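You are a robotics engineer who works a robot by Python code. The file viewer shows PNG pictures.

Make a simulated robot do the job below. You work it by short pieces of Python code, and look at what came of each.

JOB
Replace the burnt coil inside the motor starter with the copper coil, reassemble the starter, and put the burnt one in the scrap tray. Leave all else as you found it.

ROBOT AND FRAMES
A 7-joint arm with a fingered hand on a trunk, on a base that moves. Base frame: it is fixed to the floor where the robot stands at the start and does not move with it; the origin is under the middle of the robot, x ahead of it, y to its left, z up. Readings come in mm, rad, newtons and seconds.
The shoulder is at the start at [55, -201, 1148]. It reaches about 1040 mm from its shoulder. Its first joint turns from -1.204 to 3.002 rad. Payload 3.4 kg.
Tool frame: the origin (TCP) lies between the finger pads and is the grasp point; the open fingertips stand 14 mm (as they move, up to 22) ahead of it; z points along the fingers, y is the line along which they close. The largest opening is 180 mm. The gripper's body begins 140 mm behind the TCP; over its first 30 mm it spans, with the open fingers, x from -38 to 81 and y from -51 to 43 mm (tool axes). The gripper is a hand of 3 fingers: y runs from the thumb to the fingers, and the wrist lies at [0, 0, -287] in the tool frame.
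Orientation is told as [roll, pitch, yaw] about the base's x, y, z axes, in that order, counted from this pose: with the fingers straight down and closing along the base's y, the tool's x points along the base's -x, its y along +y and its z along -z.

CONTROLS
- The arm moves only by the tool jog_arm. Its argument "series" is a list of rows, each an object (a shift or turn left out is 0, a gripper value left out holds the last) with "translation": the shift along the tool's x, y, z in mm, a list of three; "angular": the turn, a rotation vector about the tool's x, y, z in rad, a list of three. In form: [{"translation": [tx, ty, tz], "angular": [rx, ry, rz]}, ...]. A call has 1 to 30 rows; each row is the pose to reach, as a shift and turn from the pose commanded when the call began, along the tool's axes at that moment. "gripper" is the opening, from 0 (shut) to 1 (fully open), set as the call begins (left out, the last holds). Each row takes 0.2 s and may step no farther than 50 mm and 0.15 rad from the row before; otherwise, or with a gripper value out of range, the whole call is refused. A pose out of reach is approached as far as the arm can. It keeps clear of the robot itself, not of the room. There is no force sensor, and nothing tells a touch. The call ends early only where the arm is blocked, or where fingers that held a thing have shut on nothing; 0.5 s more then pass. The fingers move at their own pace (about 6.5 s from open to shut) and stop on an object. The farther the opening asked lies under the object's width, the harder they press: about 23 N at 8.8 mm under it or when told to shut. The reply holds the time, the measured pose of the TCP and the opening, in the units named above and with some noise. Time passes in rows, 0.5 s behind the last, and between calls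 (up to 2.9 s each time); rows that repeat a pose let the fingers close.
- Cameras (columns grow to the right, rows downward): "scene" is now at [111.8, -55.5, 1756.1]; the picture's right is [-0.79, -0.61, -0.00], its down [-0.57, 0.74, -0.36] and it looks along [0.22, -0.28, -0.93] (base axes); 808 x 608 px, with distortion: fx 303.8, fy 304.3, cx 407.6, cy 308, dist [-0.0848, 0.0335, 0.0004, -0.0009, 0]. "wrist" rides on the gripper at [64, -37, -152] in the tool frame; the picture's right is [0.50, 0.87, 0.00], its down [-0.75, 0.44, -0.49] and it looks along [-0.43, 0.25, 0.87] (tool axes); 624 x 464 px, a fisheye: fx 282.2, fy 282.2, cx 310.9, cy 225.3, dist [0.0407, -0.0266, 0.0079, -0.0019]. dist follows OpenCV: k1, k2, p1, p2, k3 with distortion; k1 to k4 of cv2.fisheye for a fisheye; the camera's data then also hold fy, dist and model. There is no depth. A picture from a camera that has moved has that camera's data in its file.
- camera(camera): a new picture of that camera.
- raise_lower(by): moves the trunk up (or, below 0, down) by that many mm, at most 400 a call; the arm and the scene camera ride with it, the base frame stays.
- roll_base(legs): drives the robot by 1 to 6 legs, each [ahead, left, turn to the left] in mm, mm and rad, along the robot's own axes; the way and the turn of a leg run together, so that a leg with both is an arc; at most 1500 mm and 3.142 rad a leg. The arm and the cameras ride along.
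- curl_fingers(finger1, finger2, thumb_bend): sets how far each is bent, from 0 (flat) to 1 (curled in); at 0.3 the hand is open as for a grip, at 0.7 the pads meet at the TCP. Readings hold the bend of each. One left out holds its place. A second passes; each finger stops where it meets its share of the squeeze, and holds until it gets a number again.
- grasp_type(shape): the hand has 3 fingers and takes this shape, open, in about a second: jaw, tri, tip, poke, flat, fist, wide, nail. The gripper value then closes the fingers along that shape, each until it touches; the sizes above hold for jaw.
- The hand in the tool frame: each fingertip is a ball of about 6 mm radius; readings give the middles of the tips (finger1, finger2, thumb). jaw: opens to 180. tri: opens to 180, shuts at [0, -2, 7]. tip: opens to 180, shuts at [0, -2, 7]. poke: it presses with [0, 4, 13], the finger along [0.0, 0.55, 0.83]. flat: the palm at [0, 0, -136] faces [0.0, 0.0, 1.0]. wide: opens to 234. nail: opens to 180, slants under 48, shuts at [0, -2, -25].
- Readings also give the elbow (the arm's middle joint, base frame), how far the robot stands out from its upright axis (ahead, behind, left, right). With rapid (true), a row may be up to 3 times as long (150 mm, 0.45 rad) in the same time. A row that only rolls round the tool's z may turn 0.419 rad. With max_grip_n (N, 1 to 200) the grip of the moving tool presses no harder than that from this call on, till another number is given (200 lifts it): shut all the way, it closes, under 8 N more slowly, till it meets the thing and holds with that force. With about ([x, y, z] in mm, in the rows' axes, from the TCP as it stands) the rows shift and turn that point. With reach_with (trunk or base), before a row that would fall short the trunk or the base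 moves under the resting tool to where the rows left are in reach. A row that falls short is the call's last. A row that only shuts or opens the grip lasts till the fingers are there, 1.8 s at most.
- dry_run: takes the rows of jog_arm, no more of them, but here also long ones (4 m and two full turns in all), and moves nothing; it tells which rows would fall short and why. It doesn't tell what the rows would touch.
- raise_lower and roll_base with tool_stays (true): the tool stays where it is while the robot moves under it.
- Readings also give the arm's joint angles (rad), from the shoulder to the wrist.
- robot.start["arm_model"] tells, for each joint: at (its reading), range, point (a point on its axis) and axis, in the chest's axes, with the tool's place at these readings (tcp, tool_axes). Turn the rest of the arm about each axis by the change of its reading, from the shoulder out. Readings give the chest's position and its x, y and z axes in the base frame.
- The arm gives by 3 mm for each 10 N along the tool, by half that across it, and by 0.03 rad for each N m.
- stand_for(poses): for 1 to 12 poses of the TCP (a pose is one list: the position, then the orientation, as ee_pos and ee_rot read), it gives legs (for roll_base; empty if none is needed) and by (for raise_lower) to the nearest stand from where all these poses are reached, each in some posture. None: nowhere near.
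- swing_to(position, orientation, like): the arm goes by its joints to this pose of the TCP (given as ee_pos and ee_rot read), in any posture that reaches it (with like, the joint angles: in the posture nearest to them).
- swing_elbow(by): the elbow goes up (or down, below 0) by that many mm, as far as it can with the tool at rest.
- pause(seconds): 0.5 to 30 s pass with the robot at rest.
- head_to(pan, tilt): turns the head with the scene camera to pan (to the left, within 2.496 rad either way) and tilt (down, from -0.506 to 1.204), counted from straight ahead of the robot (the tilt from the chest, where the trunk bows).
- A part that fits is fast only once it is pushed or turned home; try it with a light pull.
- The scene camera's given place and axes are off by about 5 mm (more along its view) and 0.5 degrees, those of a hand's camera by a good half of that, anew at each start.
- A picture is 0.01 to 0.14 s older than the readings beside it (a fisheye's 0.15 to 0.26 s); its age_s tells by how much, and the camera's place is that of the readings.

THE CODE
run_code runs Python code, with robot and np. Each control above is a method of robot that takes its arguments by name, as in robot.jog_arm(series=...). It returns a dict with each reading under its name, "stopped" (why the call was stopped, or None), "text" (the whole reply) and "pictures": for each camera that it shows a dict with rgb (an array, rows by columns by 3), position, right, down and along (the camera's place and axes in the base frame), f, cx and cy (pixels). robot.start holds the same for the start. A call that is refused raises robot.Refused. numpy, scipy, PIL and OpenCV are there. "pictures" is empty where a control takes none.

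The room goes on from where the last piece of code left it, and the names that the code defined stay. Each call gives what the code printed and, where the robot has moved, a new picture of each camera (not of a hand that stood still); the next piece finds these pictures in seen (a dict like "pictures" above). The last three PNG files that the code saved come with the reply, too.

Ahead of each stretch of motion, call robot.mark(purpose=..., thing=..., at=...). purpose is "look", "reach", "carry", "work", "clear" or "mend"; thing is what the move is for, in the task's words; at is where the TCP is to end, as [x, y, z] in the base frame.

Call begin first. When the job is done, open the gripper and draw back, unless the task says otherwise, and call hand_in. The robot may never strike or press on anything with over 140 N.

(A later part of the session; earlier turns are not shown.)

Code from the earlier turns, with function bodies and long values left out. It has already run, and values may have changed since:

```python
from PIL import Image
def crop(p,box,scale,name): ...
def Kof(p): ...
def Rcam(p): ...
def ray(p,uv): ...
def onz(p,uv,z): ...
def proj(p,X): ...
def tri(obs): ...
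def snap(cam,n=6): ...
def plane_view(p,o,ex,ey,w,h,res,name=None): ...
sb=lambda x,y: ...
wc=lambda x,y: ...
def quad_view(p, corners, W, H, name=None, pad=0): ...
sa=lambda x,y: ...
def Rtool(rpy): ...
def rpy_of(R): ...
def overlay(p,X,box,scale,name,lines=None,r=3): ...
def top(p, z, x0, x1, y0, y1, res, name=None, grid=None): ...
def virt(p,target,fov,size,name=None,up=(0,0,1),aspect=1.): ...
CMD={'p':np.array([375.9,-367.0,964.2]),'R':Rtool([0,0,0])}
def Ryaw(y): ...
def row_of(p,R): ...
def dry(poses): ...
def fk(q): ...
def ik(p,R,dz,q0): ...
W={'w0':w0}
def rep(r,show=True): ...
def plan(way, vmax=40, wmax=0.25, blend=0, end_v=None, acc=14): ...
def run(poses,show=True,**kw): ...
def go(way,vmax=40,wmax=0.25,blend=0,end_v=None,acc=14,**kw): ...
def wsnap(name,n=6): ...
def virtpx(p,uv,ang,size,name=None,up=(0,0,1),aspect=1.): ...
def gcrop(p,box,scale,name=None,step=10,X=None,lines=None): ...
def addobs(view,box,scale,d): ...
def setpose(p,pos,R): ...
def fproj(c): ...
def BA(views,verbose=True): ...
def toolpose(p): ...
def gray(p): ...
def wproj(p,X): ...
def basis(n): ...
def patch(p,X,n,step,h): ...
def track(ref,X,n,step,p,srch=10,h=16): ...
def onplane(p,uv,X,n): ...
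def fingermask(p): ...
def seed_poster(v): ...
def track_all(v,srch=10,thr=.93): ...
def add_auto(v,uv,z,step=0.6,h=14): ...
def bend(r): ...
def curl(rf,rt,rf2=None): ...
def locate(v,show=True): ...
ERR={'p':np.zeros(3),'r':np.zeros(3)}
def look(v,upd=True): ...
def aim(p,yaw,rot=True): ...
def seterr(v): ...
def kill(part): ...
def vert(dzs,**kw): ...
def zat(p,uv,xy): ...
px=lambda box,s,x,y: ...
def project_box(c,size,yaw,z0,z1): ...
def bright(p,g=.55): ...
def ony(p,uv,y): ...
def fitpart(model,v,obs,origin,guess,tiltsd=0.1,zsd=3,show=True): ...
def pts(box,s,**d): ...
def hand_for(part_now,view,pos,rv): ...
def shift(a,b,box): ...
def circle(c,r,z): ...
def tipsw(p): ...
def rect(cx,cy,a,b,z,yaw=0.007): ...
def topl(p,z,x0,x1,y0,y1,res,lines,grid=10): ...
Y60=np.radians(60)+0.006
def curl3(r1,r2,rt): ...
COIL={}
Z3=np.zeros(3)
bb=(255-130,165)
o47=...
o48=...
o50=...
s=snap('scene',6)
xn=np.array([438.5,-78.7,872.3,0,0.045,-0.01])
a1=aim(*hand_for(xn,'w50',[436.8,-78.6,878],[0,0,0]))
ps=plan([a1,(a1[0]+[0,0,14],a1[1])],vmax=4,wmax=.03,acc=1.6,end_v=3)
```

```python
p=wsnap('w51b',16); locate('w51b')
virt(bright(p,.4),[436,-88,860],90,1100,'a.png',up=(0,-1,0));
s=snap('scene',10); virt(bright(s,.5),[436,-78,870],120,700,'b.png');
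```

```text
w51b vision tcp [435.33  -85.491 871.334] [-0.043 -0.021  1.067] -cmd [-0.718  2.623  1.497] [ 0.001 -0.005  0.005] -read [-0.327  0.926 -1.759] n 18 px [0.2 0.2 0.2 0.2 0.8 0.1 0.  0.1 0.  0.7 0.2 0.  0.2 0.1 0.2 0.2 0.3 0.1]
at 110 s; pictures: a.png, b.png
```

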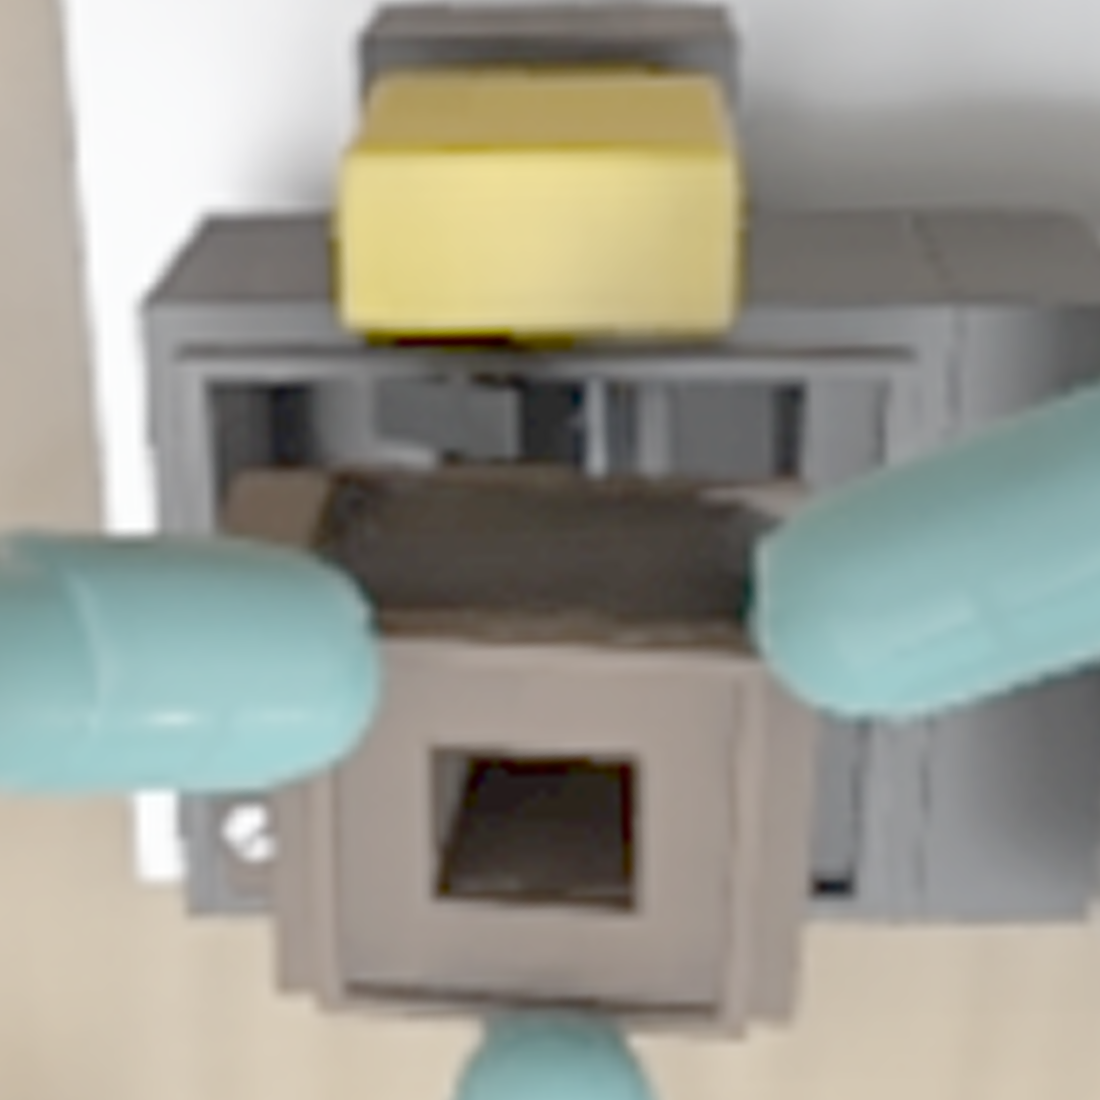

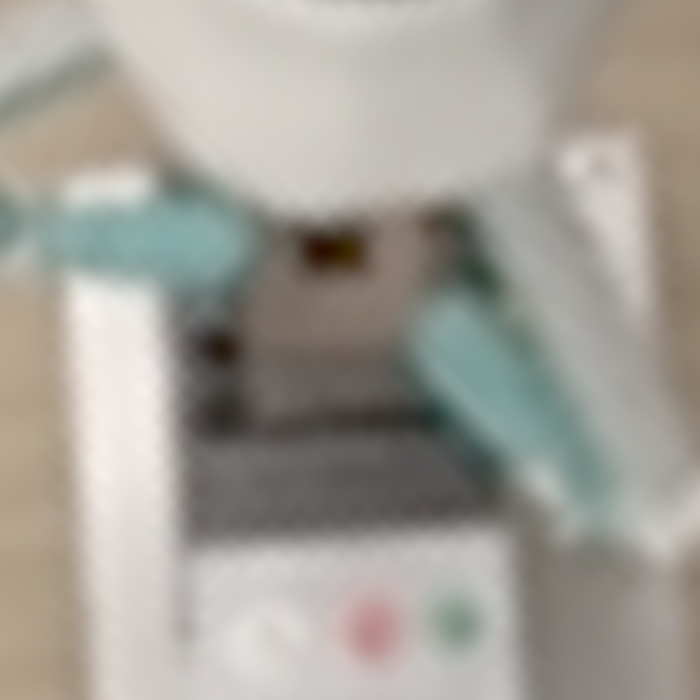

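```python
robot.mark(purpose='carry',thing='burnt coil',at=[355,4,827])
R_=CMD['R']
ps=plan([(CMD['p']+[0,12,6],R_),(np.array([428,-16,876.]),R_)],vmax=18,acc=5,end_v=7,blend=6)
run(ps+ps[-1:])
p=wsnap('w52',12); locate('w52')
virt(bright(p,.45),[436,-78,850],85,1100,'a.png',up=(0,-1,0));
```

```text
t 112.5 stopped: None | cmd [428. -16. 876.] [-0.039 -0.018  1.062] | ee [428.6, -13.3, 878.6] [-0.039, -0.021, 1.064]
   open 35.4 bend [0.68, 0.67, 0.48] tips [[21.0, 9.7, -25.9], [-21.9, 12.5, -26.1], [-0.1, -21.5, -27.3]] q [1.278, 0.513, -1.452, 1.866, -1.892, 1.606, 1.834] trunk [-377.0, 166.0]
w52 vision tcp [427.935 -11.463 878.31 ] [-0.042 -0.021  1.067] -cmd [-0.065  4.537  2.31 ] [ 0.001 -0.004  0.005] -read [-0.281  1.167 -0.699] n 9 px [0.1 0.2 0.1 0.3 0.9 0.2 0.7 0.3 0.3]
at 113 s; pictures: scene, wrist, a.png
```

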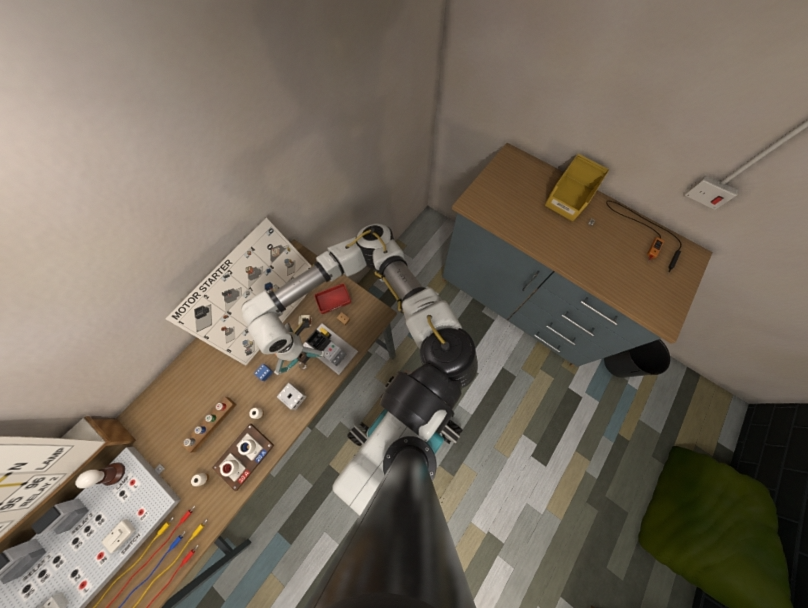

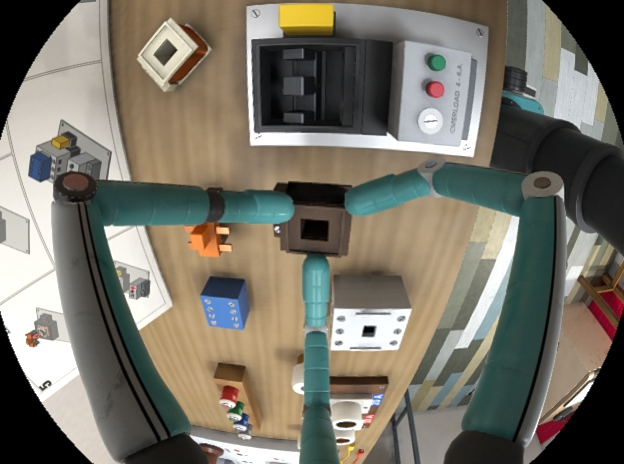

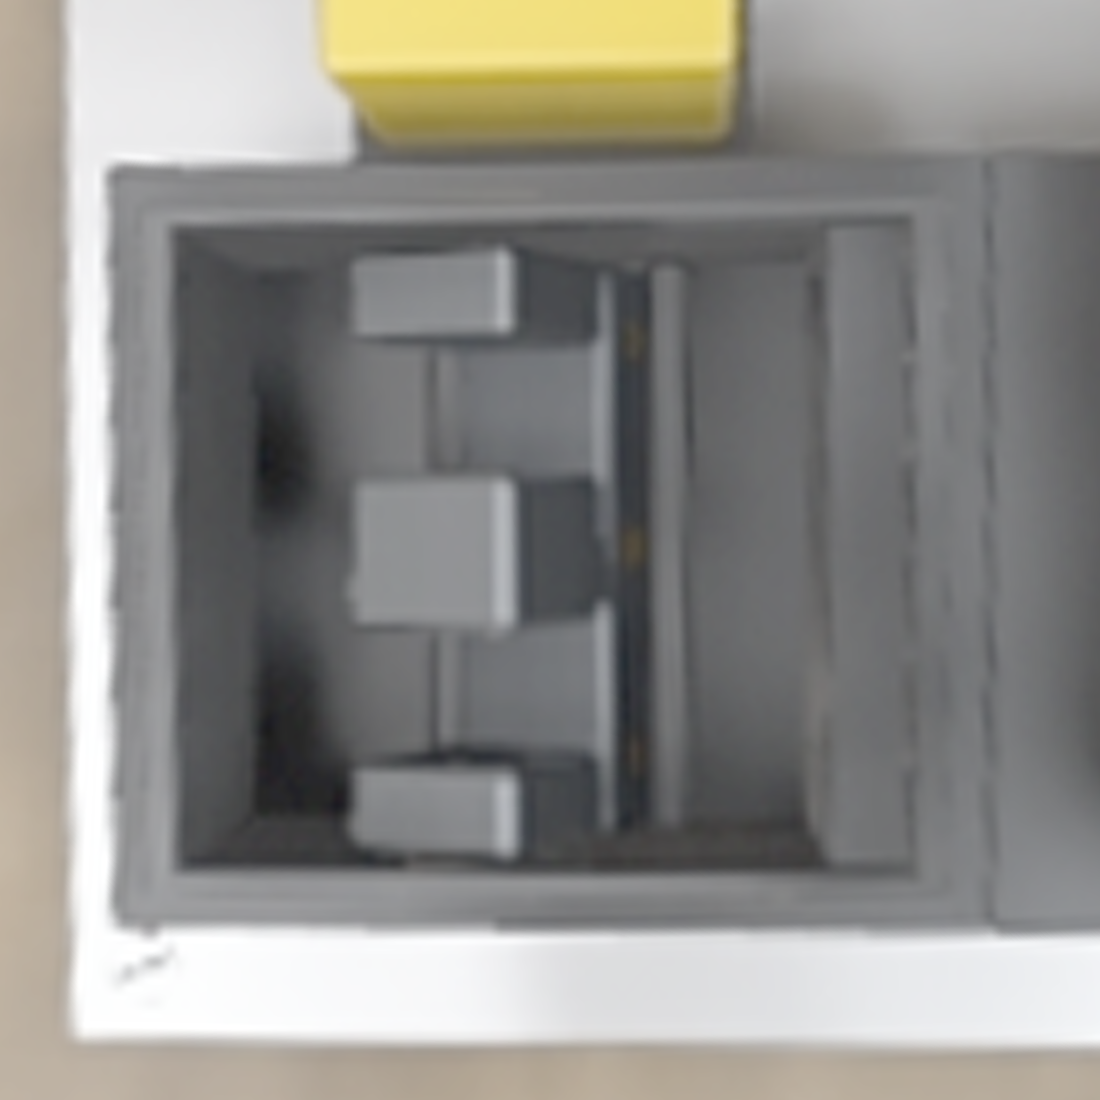

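```python
ERR['p']=np.array([-0.2,3.6,2.1])
R_=CMD['R']
ps=plan([aim([358,4,872],R_,False),aim([358,4,825],R_,False)],vmax=18,acc=5,end_v=4,blend=25)
run(ps+ps[-1:])
p=wsnap('w53',12); locate('w53')
virt(bright(p,.45),[436,-78,850],85,900,'b.png',up=(0,0,1));
Image.fromarray(np.hstack([gcrop(bright(W[v],.5),(255,165,385,285),5.5) for v in('w52','w53')])).save('a.png')
```

```text
STOPPED time: 114.8
ee_pos: [357.3, 3.6, 833.4]
ee_rot: [-0.039, -0.021, 1.064]
opening: 31.3
shape: nail
bend: [0.69, 0.69, 0.48]
fingertips: [[17.9, 10.0, -24.9], [-19.0, 10.7, -25.2], [-0.1, -22.2, -24.2]]
joint angles: [1.196, 0.48, -1.532, 1.998, -2.0, 1.585, 2.016]
elbow: [354.4, -349.6, 1133.7]
joints allow a turn about the tool's z of: [1.222, -5.061]
trunk travel left (down, up): [-377.0, 166.0]
robot x, y, heading: [-0.6, 0.7, -0.003]
stands out: [462.0, 255.0, 238.0, 417.0]
chest position: [11.6, -3.8, 1270.7]
chest axes: [[0.9997, 0.0001, -0.026], [0.0, 1.0, 0.003], [0.026, -0.003, 0.9997]]
head pan, tilt: [-0.915, 1.201]
stopped in row 10: the held thing left the tool; the commanded pose is now the measured one
t 114.8 stopped: stopped in row 10: the held thing left the tool; the commanded pose is now the measured one | cmd [357.3   3.6 833.4] [-0.039 -0.021  1.064] | ee [357.3, 3.6, 833.4] [-0.039, -0.021, 1.064]
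   open 31.3 bend [0.69, 0.69, 0.48] tips [[17.9, 10.0, -24.9], [-19.0, 10.7, -25.2], [-0.1, -22.2, -24.2]] q [1.196, 0.48, -1.532, 1.998, -2.0, 1.585, 2.016] trunk [-377.0, 166.0]
w53 vision tcp [356.022   4.508 834.852] [-0.043 -0.02   1.067] -cmd [-1.278  0.908  1.452] [-0.003 -0.003  0.003] -read [-1.436  1.209  1.228] n 4 px [0.1 0.1 0.3 0.5]
at 115 s; pictures: scene, wrist, b.png, a.png
```

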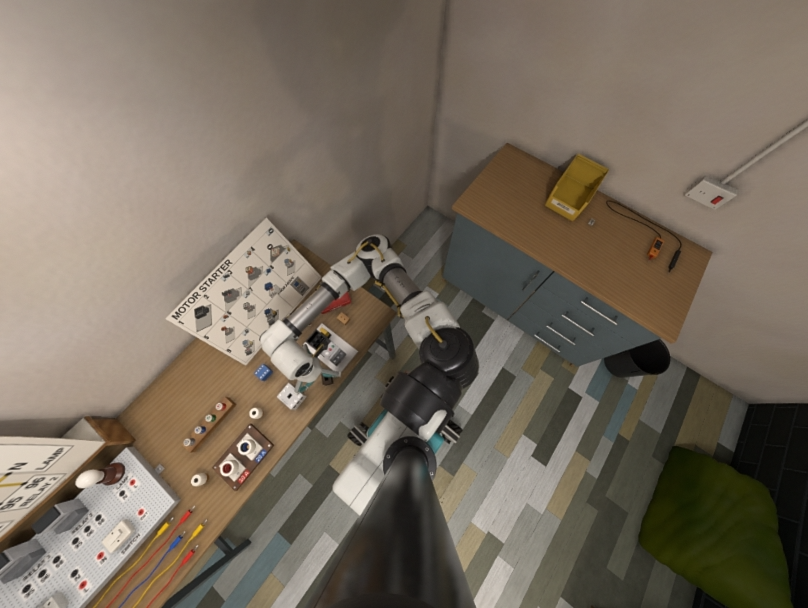

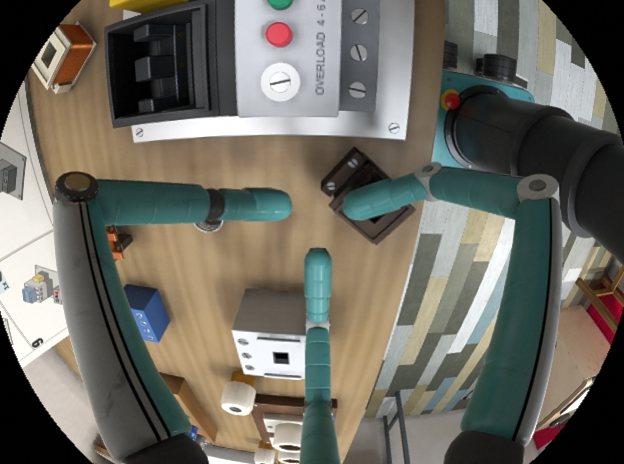

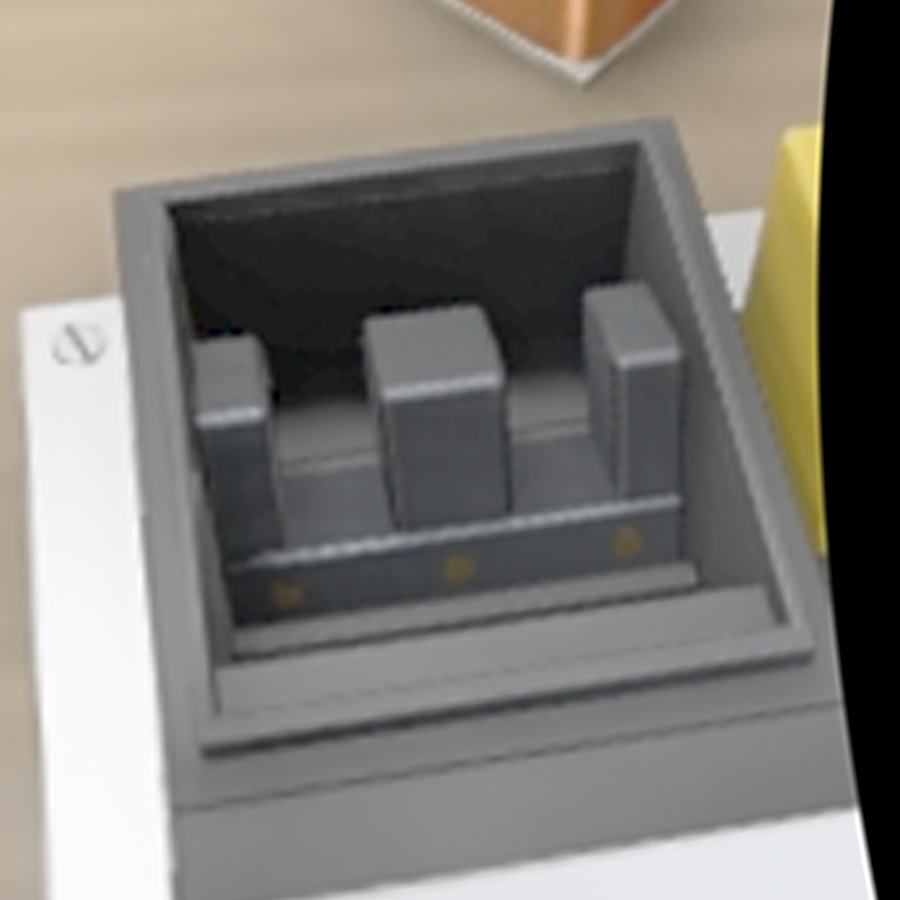

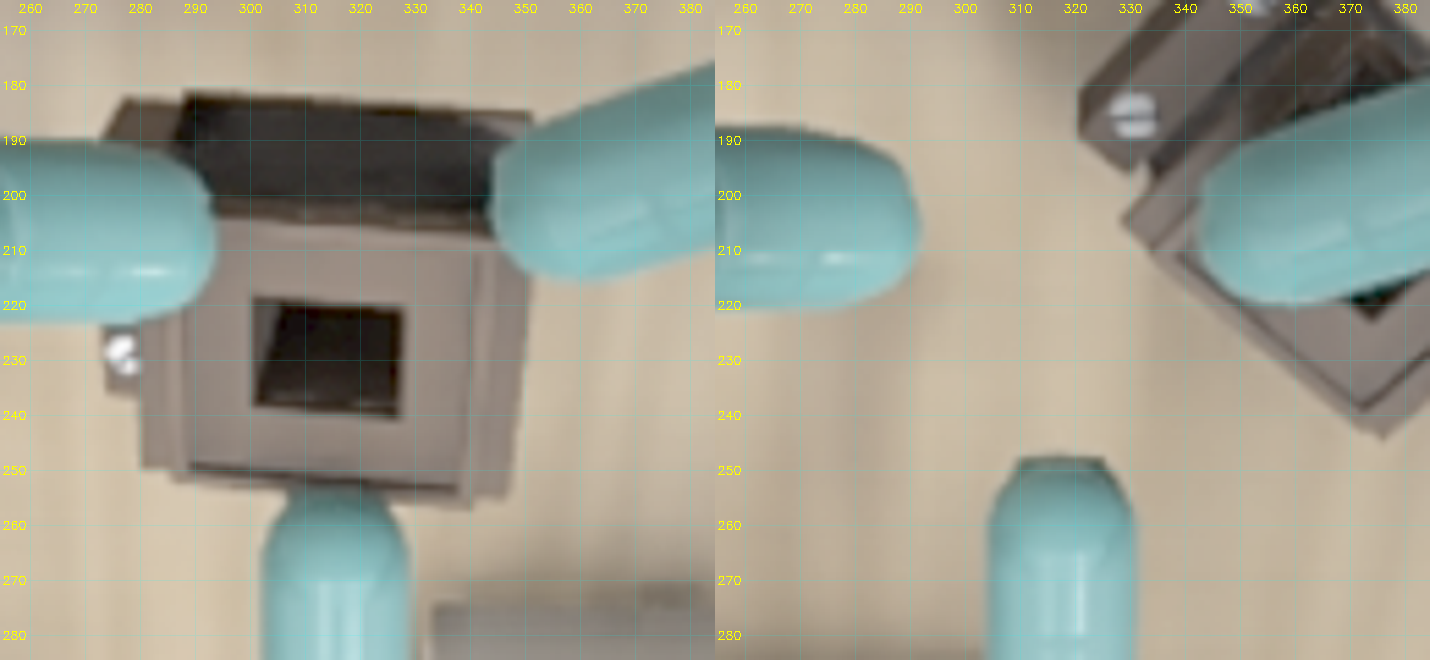

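```python
gcrop(bright(W['w53'],.45),(95,0,245,145),7,'a.png');
gcrop(bright(W['w52'],.45),(240,25,380,150),8,'b.png');
top(bright(W['w53'],.6),845.5,280,400,-50,60,7,'c.png',10);
```

```text
at 115 s; pictures: a.png, b.png, c.png
```

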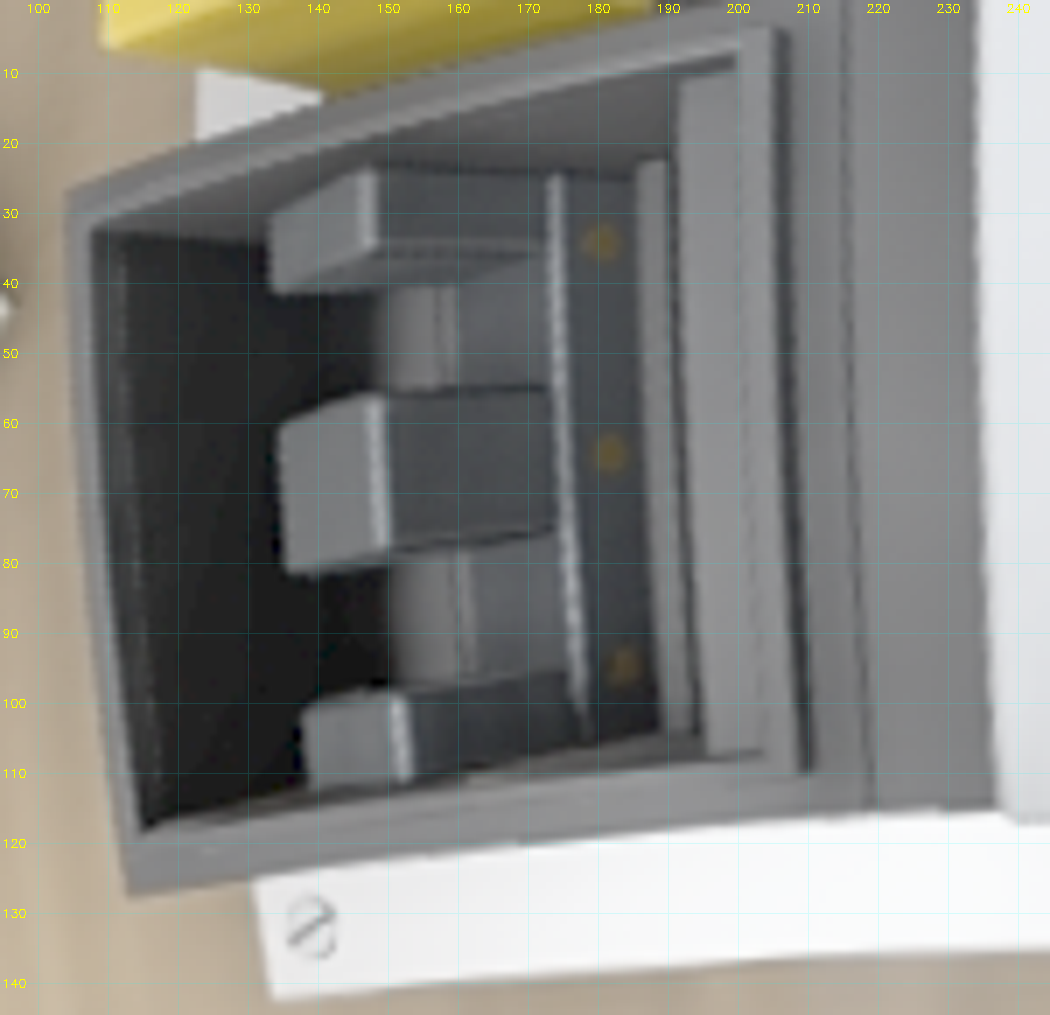

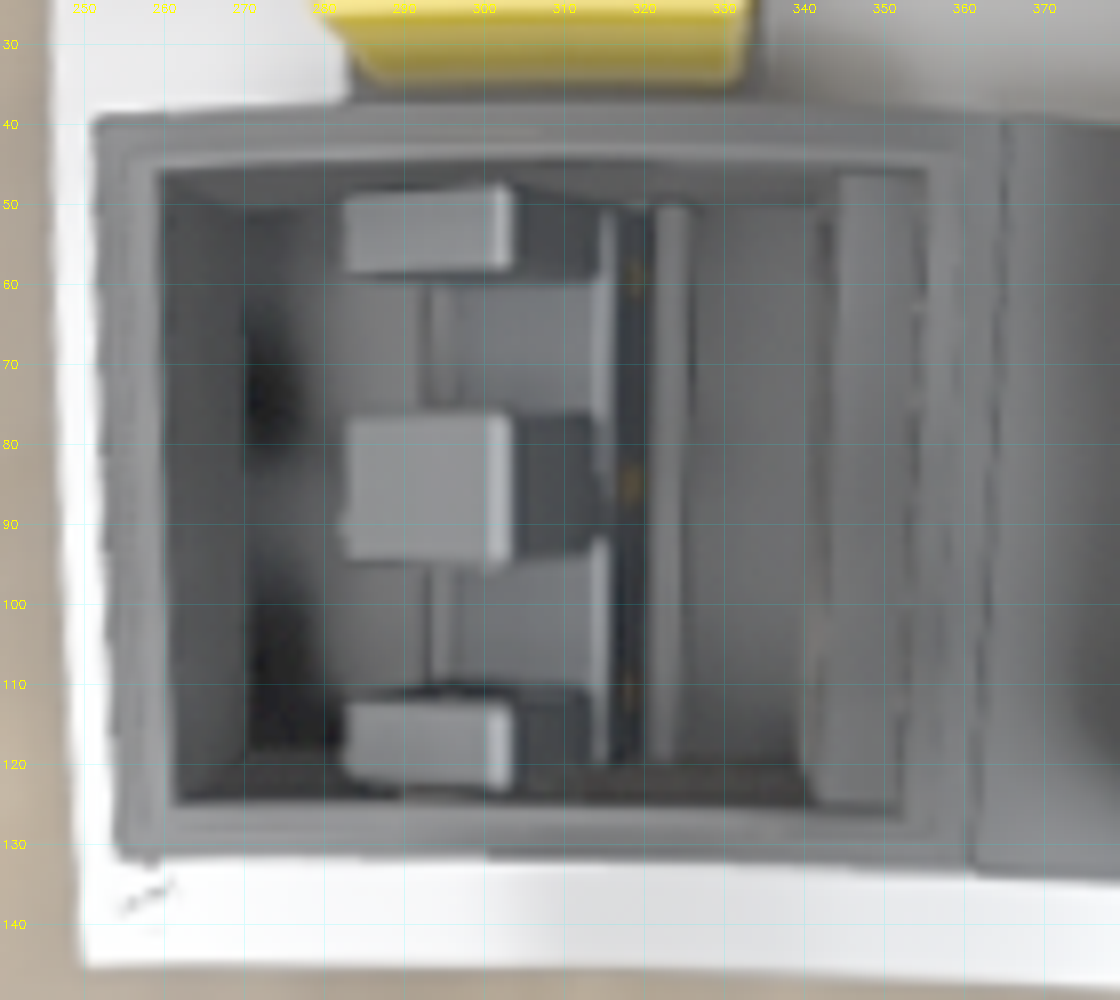

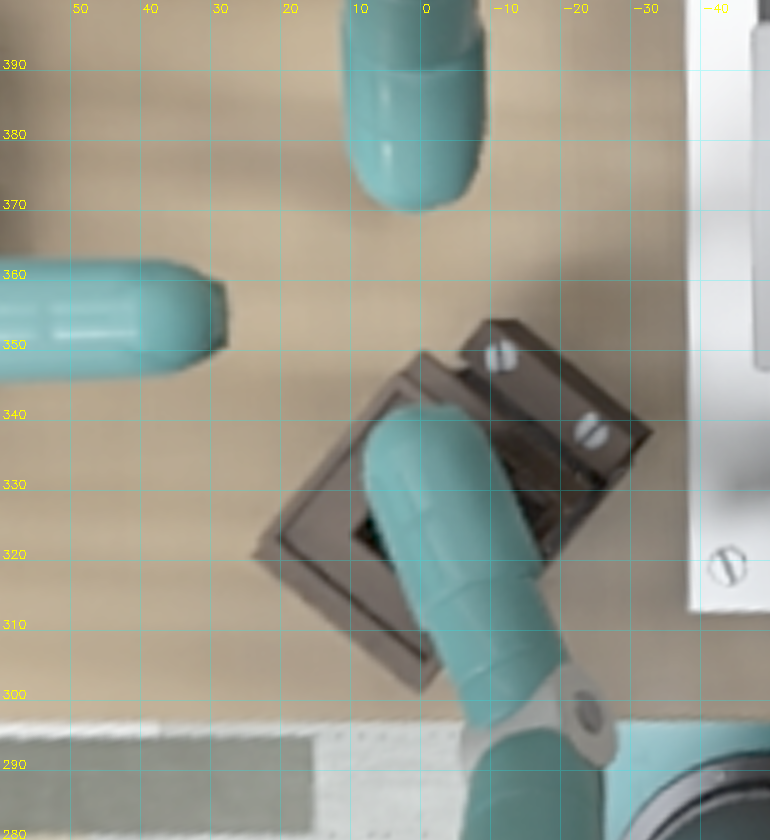

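```python
addobs('w53',(95,0),7,dict(inBR=(90,229),inBL=(141,834),inFR=(738,53),inFL=(765,757),plBL=(272,1000),basBL=(126,897)))
addobs('w52',(240,25),8,dict(inBR=(157,170),inBL=(177,803),inFR=(927,169),inFL=(903,820),plBL=(82,967),basBL=(114,859)))
for k,uv in dict(plFL=(406,138.5),relBL=(238,116),relFL=(338,115)).items(): pass
locate('w52');locate('w53')
A=pts((95,0),7,cBR=(276,428),cBL=(286,577),cFR=(378,392),cFL=(387,551),rBo=(269,214),rBi=(272,294),rFo=(370,168),rFi=(369,250),lBi=(301,708),lFi=(397,691),lFo=(406,782),yokeR=(556,174),ribRb=(637,163),ribRf=(668,160),ribLb=(664,733),rivC=(610,453),rivR=(601,243),rivL=(623,667),shelfR=(679,82),shelfL=(707,755),floorC=(385,370))
B=pts((240,25),8,cBR=(345,417),cBL=(345,560),cFR=(503,412),cFL=(503,566),rBo=(343,195),rBi=(343,272),rFo=(505,184),rFi=(505,271),lBi=(346,701),lFi=(503,701),lFo=(503,792),yokeR=(609,210),ribRb=(655,205),ribRf=(689,205),ribLb=(650,762),rivC=(630,487),rivR=(636,277),rivL=(630,692),shelfR=(839,175),shelfL=(812,800))
CORE={}
for k in B: CORE[k],e=tri([(W['w53'],A[k]),(W['w52'],B[k])]); print(k,CORE[k],e)
def line_xz(o1,o2):
    A_=[];b_=[]
    for v,uv in(o1,o2):
        d=ray(W[v],uv)[0];o=W[v]['position'];n=np.array([d[2],-d[0]]);A_.append(n);b_.append(n@o[[0,2]])
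    return np.linalg.solve(A_,b_)
a=lambda x,y:('w53',px((95,0),7,x,y)); b_=lambda x,y:('w52',px((240,25),8,x,y))
print('floor/back wall',line_xz(a(392,630),b_(246,640)))
print('back rib outer',line_xz(a(458,610),b_(430,620)))
print('yoke top back',line_xz(a(474,610),b_(462,620)))
print('yoke top front',line_xz(a(573,610),b_(602,620)))
```

```text
w52 vision tcp [427.97  -11.513 878.251] [-0.043 -0.02   1.067] -cmd [-0.03   4.487  2.251] [ 0.    -0.004  0.005] -read [-0.246  1.117 -0.758] n 15 px [0.  0.2 0.1 0.3 1.  0.2 0.8 0.3 0.6 0.6 0.1 0.3 1.9 0.3 0.2]
w53 vision tcp [356.123   3.859 834.801] [-0.042 -0.021  1.07 ] -cmd [-1.177  0.259  1.401] [-0.001 -0.003  0.005] -read [-1.336  0.56   1.176] n 10 px [0.1 0.2 1.6 0.2 0.2 0.7 0.3 0.1 1.1 0.2]
cBR [450.934 -83.514 852.508] [0.11, 0.11]
cBL [451.074 -72.246 852.257] [0.15, 0.15]
cFR [438.808 -83.81  856.475] [0.18, 0.18]
cFL [438.711 -72.235 856.639] [0.1, 0.1]
rBo [ 451.155 -100.528  852.179] [0.01, 0.01]
rBi [451.24  -94.411 851.823] [0.19, 0.19]
rFo [ 438.861 -100.673  856.677] [0.02, 0.02]
rFi [438.711 -94.266 857.194] [0.17, 0.17]
lBi [451.06  -61.654 852.045] [0.25, 0.25]
lFi [438.61  -62.068 857.019] [0.07, 0.07]
lFo [438.53  -55.292 857.24 ] [0.2, 0.2]
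yokeR [ 431.94  -100.521  841.731] [0.16, 0.16]
ribRb [ 428.511 -101.771  834.863] [0.18, 0.18]
ribRf [ 425.833 -101.705  834.787] [0.03, 0.03]
ribLb [427.873 -55.153 835.75 ] [0.37, 0.37]
rivC [429.999 -78.122 837.766] [0.18, 0.18]
rivR [429.893 -95.191 838.304] [0.05, 0.05]
rivL [429.645 -61.104 838.425] [0.13, 0.13]
shelfR [ 415.098 -102.146  855.432] [0.05, 0.05]
shelfL [415.292 -54.844 854.477] [0.06, 0.06]
floor/back wall [465.62  816.318]
back rib outer [446.491 834.956]
yoke top back [443.608 837.133]
yoke top front [431.951 841.62 ]
at 115 s; pictures: none, as the robot has not moved
```

```python
ERR['p']=np.array([-0.1,3.2,1.9]); ERR['r']=np.array([.004,-0.003,0.003])
robot.mark(purpose='mend',thing='iron core of the motor starter',at=[449.5,-75.2,835.5])
ps=plan([(CMD['p']+[0,0,42],CMD['R']),aim([449.5,-75.2,878],Y60),aim([449.5,-75.2,848],Y60)],vmax=25,acc=9,end_v=7,blend=22)
run(ps+ps[-1:],gripper=0,max_grip_n=12)
p=look('w54')
print(tipsw(p))
gcrop(bright(p,.45),(265,150,395,270),8,'a.png',X=list(CORE.values()));
```

```text
t 117.6 stopped: None | cmd [449.6 -78.4 846.1] [0.001 0.005 1.05 ] | ee [450.0, -77.9, 847.8] [-0.003, 0.004, 1.047]
   open 0.2 bend [0.74, 0.74, 0.5] tips [[4.2, 3.5, -23.7], [-5.9, 3.6, -25.2], [0.2, -4.9, -24.4]] q [1.232, 0.656, -1.452, 1.812, -1.88, 1.541, 1.667] trunk [-377.0, 166.0]
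w54 vision tcp [449.262 -78.109 847.466] [-0.003  0.004  1.049] -cmd [-0.338  0.291  1.366] [-0.002 -0.004 -0.001] -read [-0.15  -0.297 -0.005] n 10 px [0.  0.1 0.4 0.2 1.3 0.5 0.1 0.  0.3 2.1]
[[442.631 -80.73  872.024]
 [449.058 -69.341 873.466]
 [454.877 -81.44  872.738]]
at 118 s; pictures: scene, wrist, a.png
```

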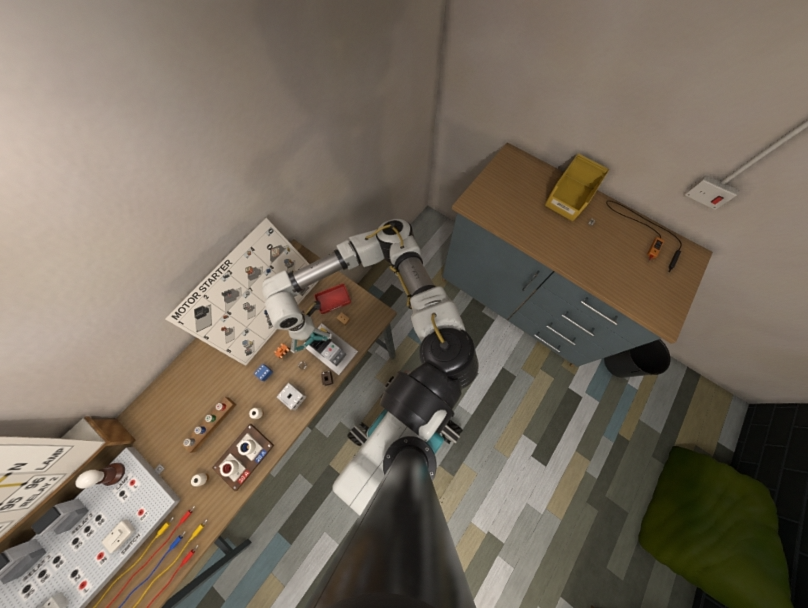

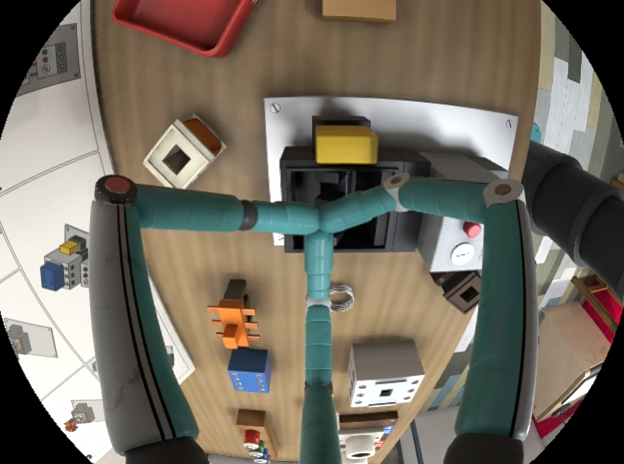

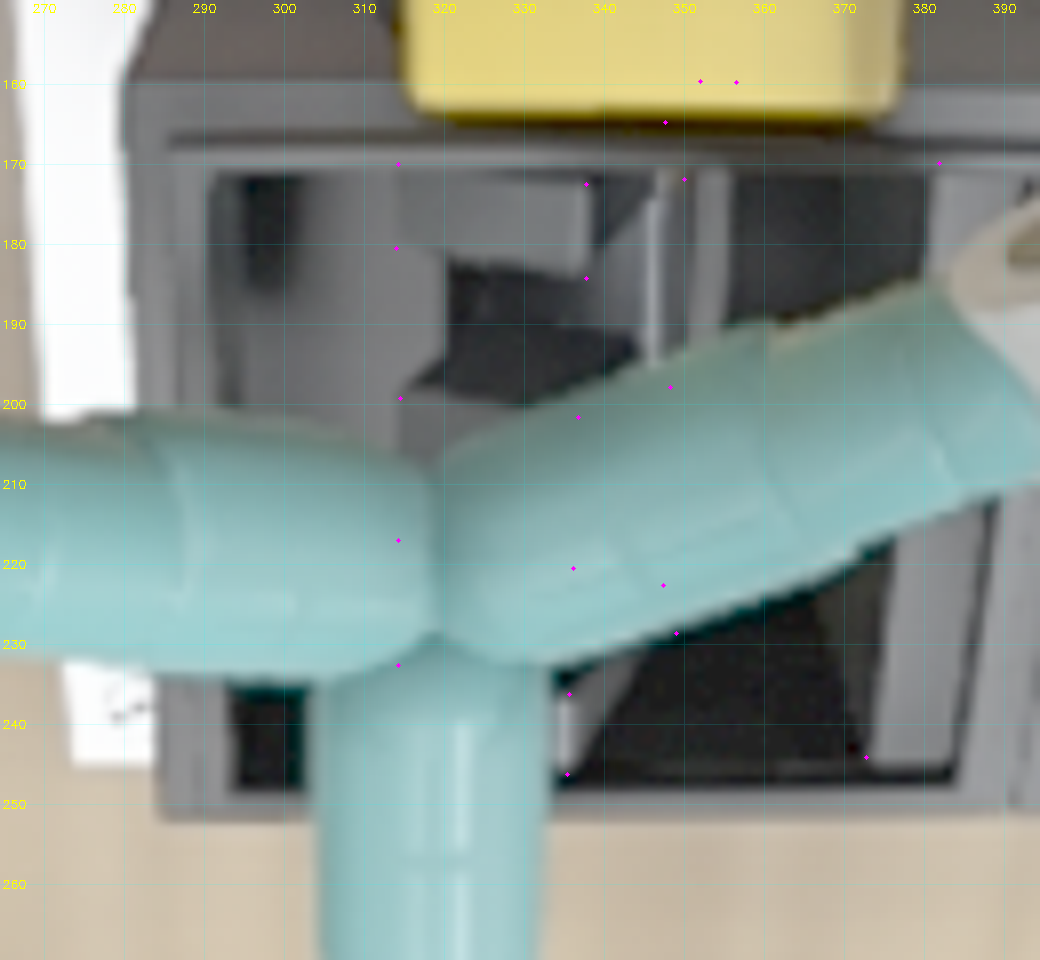

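```python
ERR['p'][2]=0.6
run([aim([449.0,-75.6,z],Y60) for z in(842.5,838.5,836.3,835.7,835.7,835.7)])
p=look('w55',False)
print(tipsw(p))
gcrop(bright(p,.45),(265,155,395,275),8,'a.png',X=list(CORE.values()));
```

```text
t 118.8 stopped: None | cmd [449.338 -75.891 835.1  ] [0.004 0.001 1.054] | ee [450.2, -75.5, 838.3] [0.0, 0.004, 1.055]
   open 0.2 bend [0.75, 0.75, 0.49] tips [[5.2, 3.8, -24.8], [-5.9, 3.6, -25.2], [0.2, -4.9, -24.4]] q [1.22, 0.648, -1.459, 1.796, -1.89, 1.529, 1.655] trunk [-377.0, 166.0]
w55 vision tcp [449.727 -75.265 837.188] [-0.002  0.004  1.058] -cmd [0.39  0.626 2.088] [-0.006 -0.003  0.004] -read [-0.399 -0.555 -1.455] n 10 px [0.1 0.1 0.1 0.5 0.2 1.2 0.2 0.1 0.  0.1]
[[442.399 -78.703 862.853]
 [449.471 -66.536 863.201]
 [455.403 -78.578 862.448]]
at 119 s; pictures: scene, wrist, a.png
```

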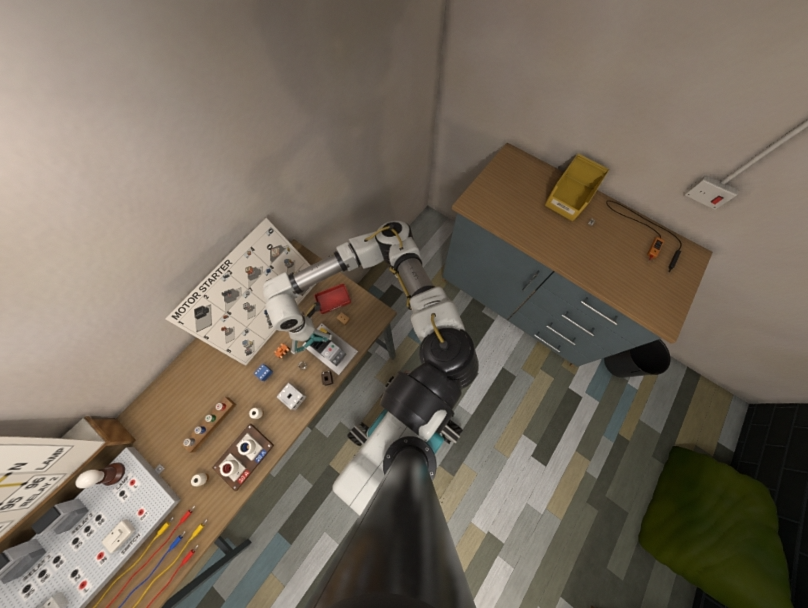

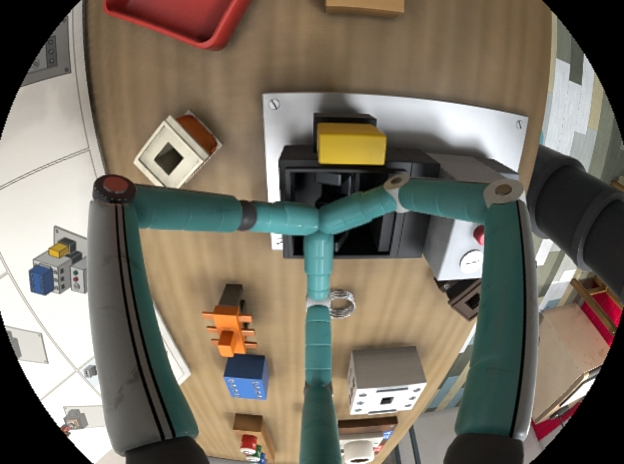

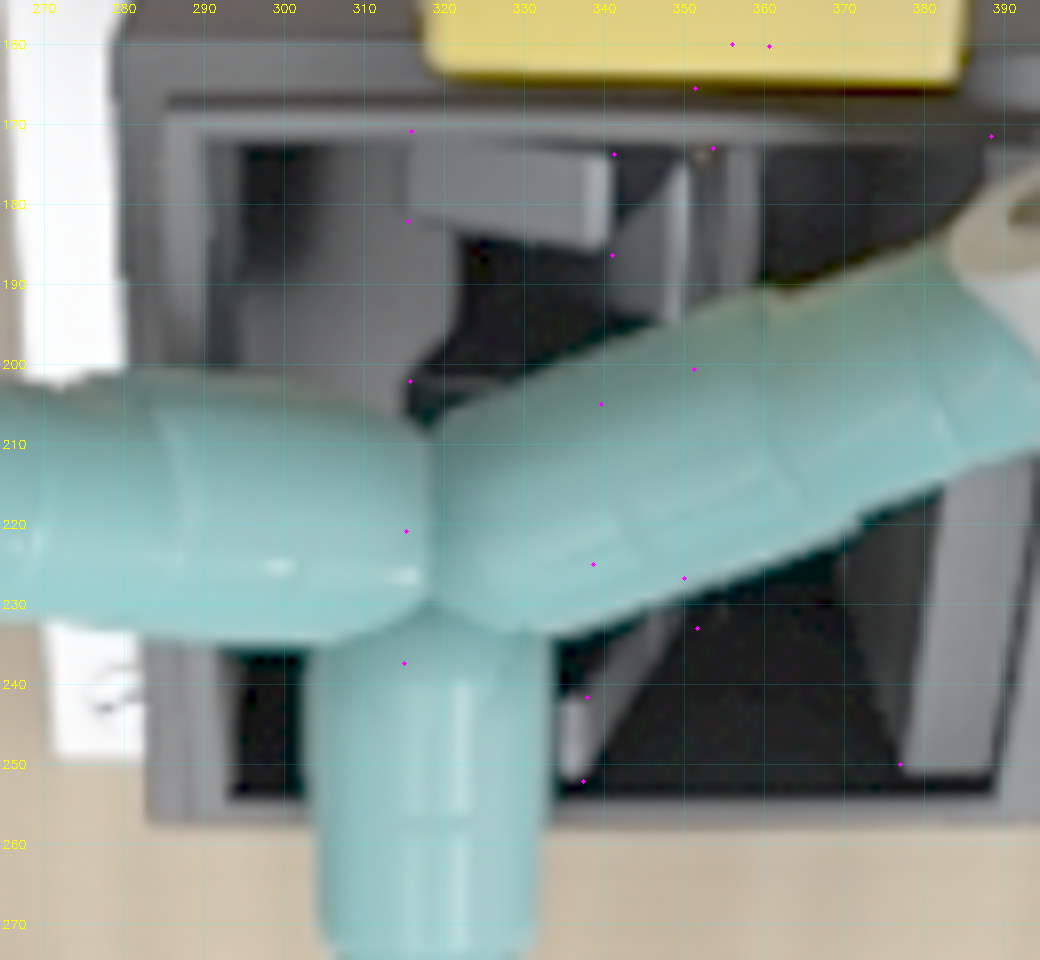

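```python
robot.mark(purpose='mend',thing='iron core of the motor starter',at=[439.5,-75.6,834.5])
p0=CMD['p'].copy()
run([(p0+[-d,0,-0.14*d],CMD['R']) for d in(1.5,3.5,5.5,7.5,9,9.5,9.5)])
p=look('w56',False)
print(tipsw(p))
gcrop(bright(p,.45),(250,155,380,275),8,'a.png',X=list(CORE.values()),lines=[rect(436.5,-97.5,13.5,6.3,853),rect(436.4,-58.8,13.5,6.3,853)]);
```

```text
t 120.7 stopped: None | cmd [439.838 -75.891 833.77 ] [0.004 0.001 1.054] | ee [441.7, -77.0, 837.2] [0.0, 0.004, 1.055]
   open 0.2 bend [0.75, 0.75, 0.49] tips [[3.7, 1.9, -26.4], [-3.2, 1.6, -26.4], [-0.2, -4.9, -26.9]] q [1.213, 0.656, -1.461, 1.824, -1.897, 1.529, 1.676] trunk [-377.0, 166.0]
w56 vision tcp [440.798 -75.955 835.842] [-0.003  0.004  1.057] -cmd [ 0.96  -0.064  2.072] [-0.006 -0.004  0.003] -read [-0.815  0.266 -1.497] n 12 px [0.1 0.1 0.1 0.4 0.2 0.1 0.8 0.1 0.3 0.1 0.1 0.3]
[[435.834 -78.988 863.102]
 [440.945 -70.538 863.065]
 [446.643 -78.9   863.607]]
at 121 s; pictures: scene, wrist, a.png
```

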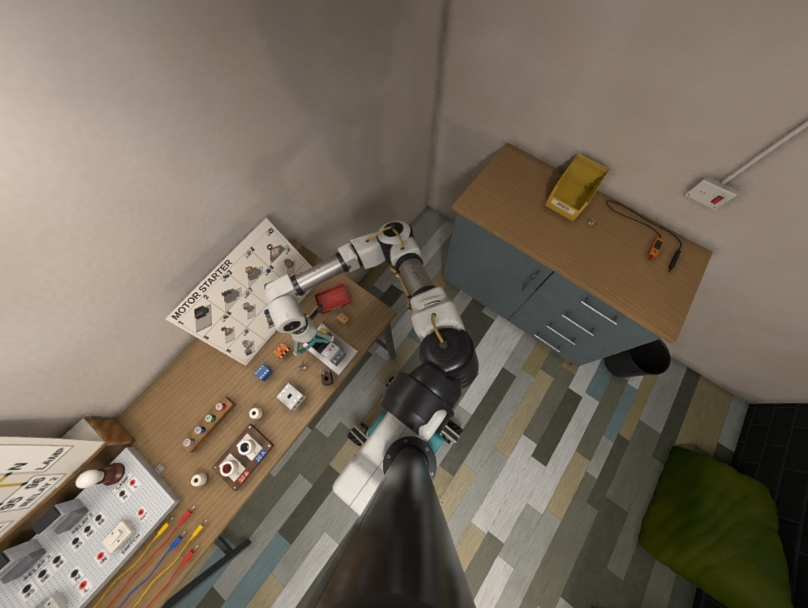

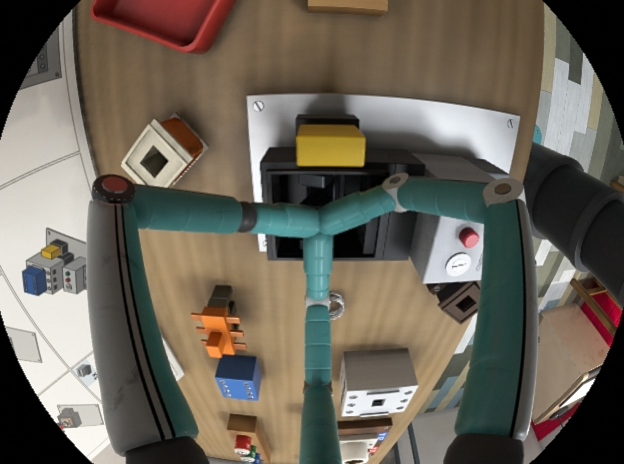

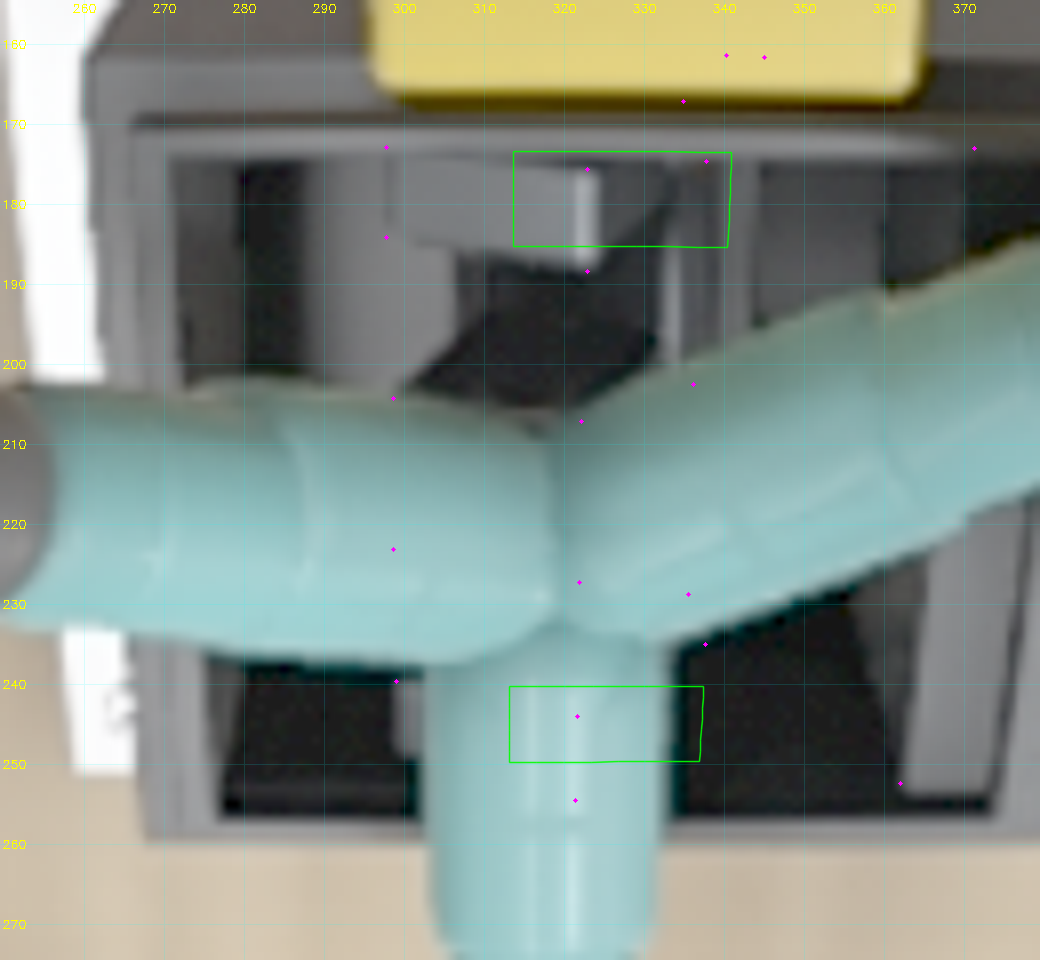

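```python
ims=[]
for v,uvs in(('w0',[(172.2,126.2),(158.5,143),(112,195)]),('w11',[(197,138),(174,155),(103,195)]),('w27',[(241,160.5),(210,168),(121,198)]),('w18',[(286,184),(258,191),(165,206)])):
    p=W[v]; t,Rt=toolpose(p); Q=np.array([(onplane(p,uv,t,Rt[:,0])-t)@Rt for uv in uvs]); d=Q[1]-Q[0]
    print(v,p['tips'][2],Q[:,1:].ravel(),np.degrees(np.arctan2(-d[1],-d[2])))
for v,uv in(('w0',(165,135)),('w11',(190,143)),('w27',(232,162)),('w53',(272,204)),('w53',(362,203)),('w53',(317,268))):
    ims.append(virtpx(bright(W[v],.6),uv,.2,450,up=-W[v]['down']))
Image.fromarray(np.vstack([np.hstack(ims[:3]),np.hstack(ims[3:])])).save('a.png')
```

```text
w0 [  0.2 -96.5   6.8] [-98.128   6.666 -90.723 -22.99  -80.139 -76.274] -14.020517243625227
w11 [  0.1 -79.4   7.9] [-80.867   7.178 -79.128 -27.334 -82.397 -78.603] -2.8847064457312777
w27 [ -0.2 -49.4   6.5] [-51.076   6.441 -60.954 -22.25  -76.858 -75.346] 18.99754693312337
w18 [  0.3 -20.5   7.7] [-21.267   5.81  -34.524 -21.066 -62.863 -67.62 ] 26.25437565494443
at 121 s; pictures: a.png
```

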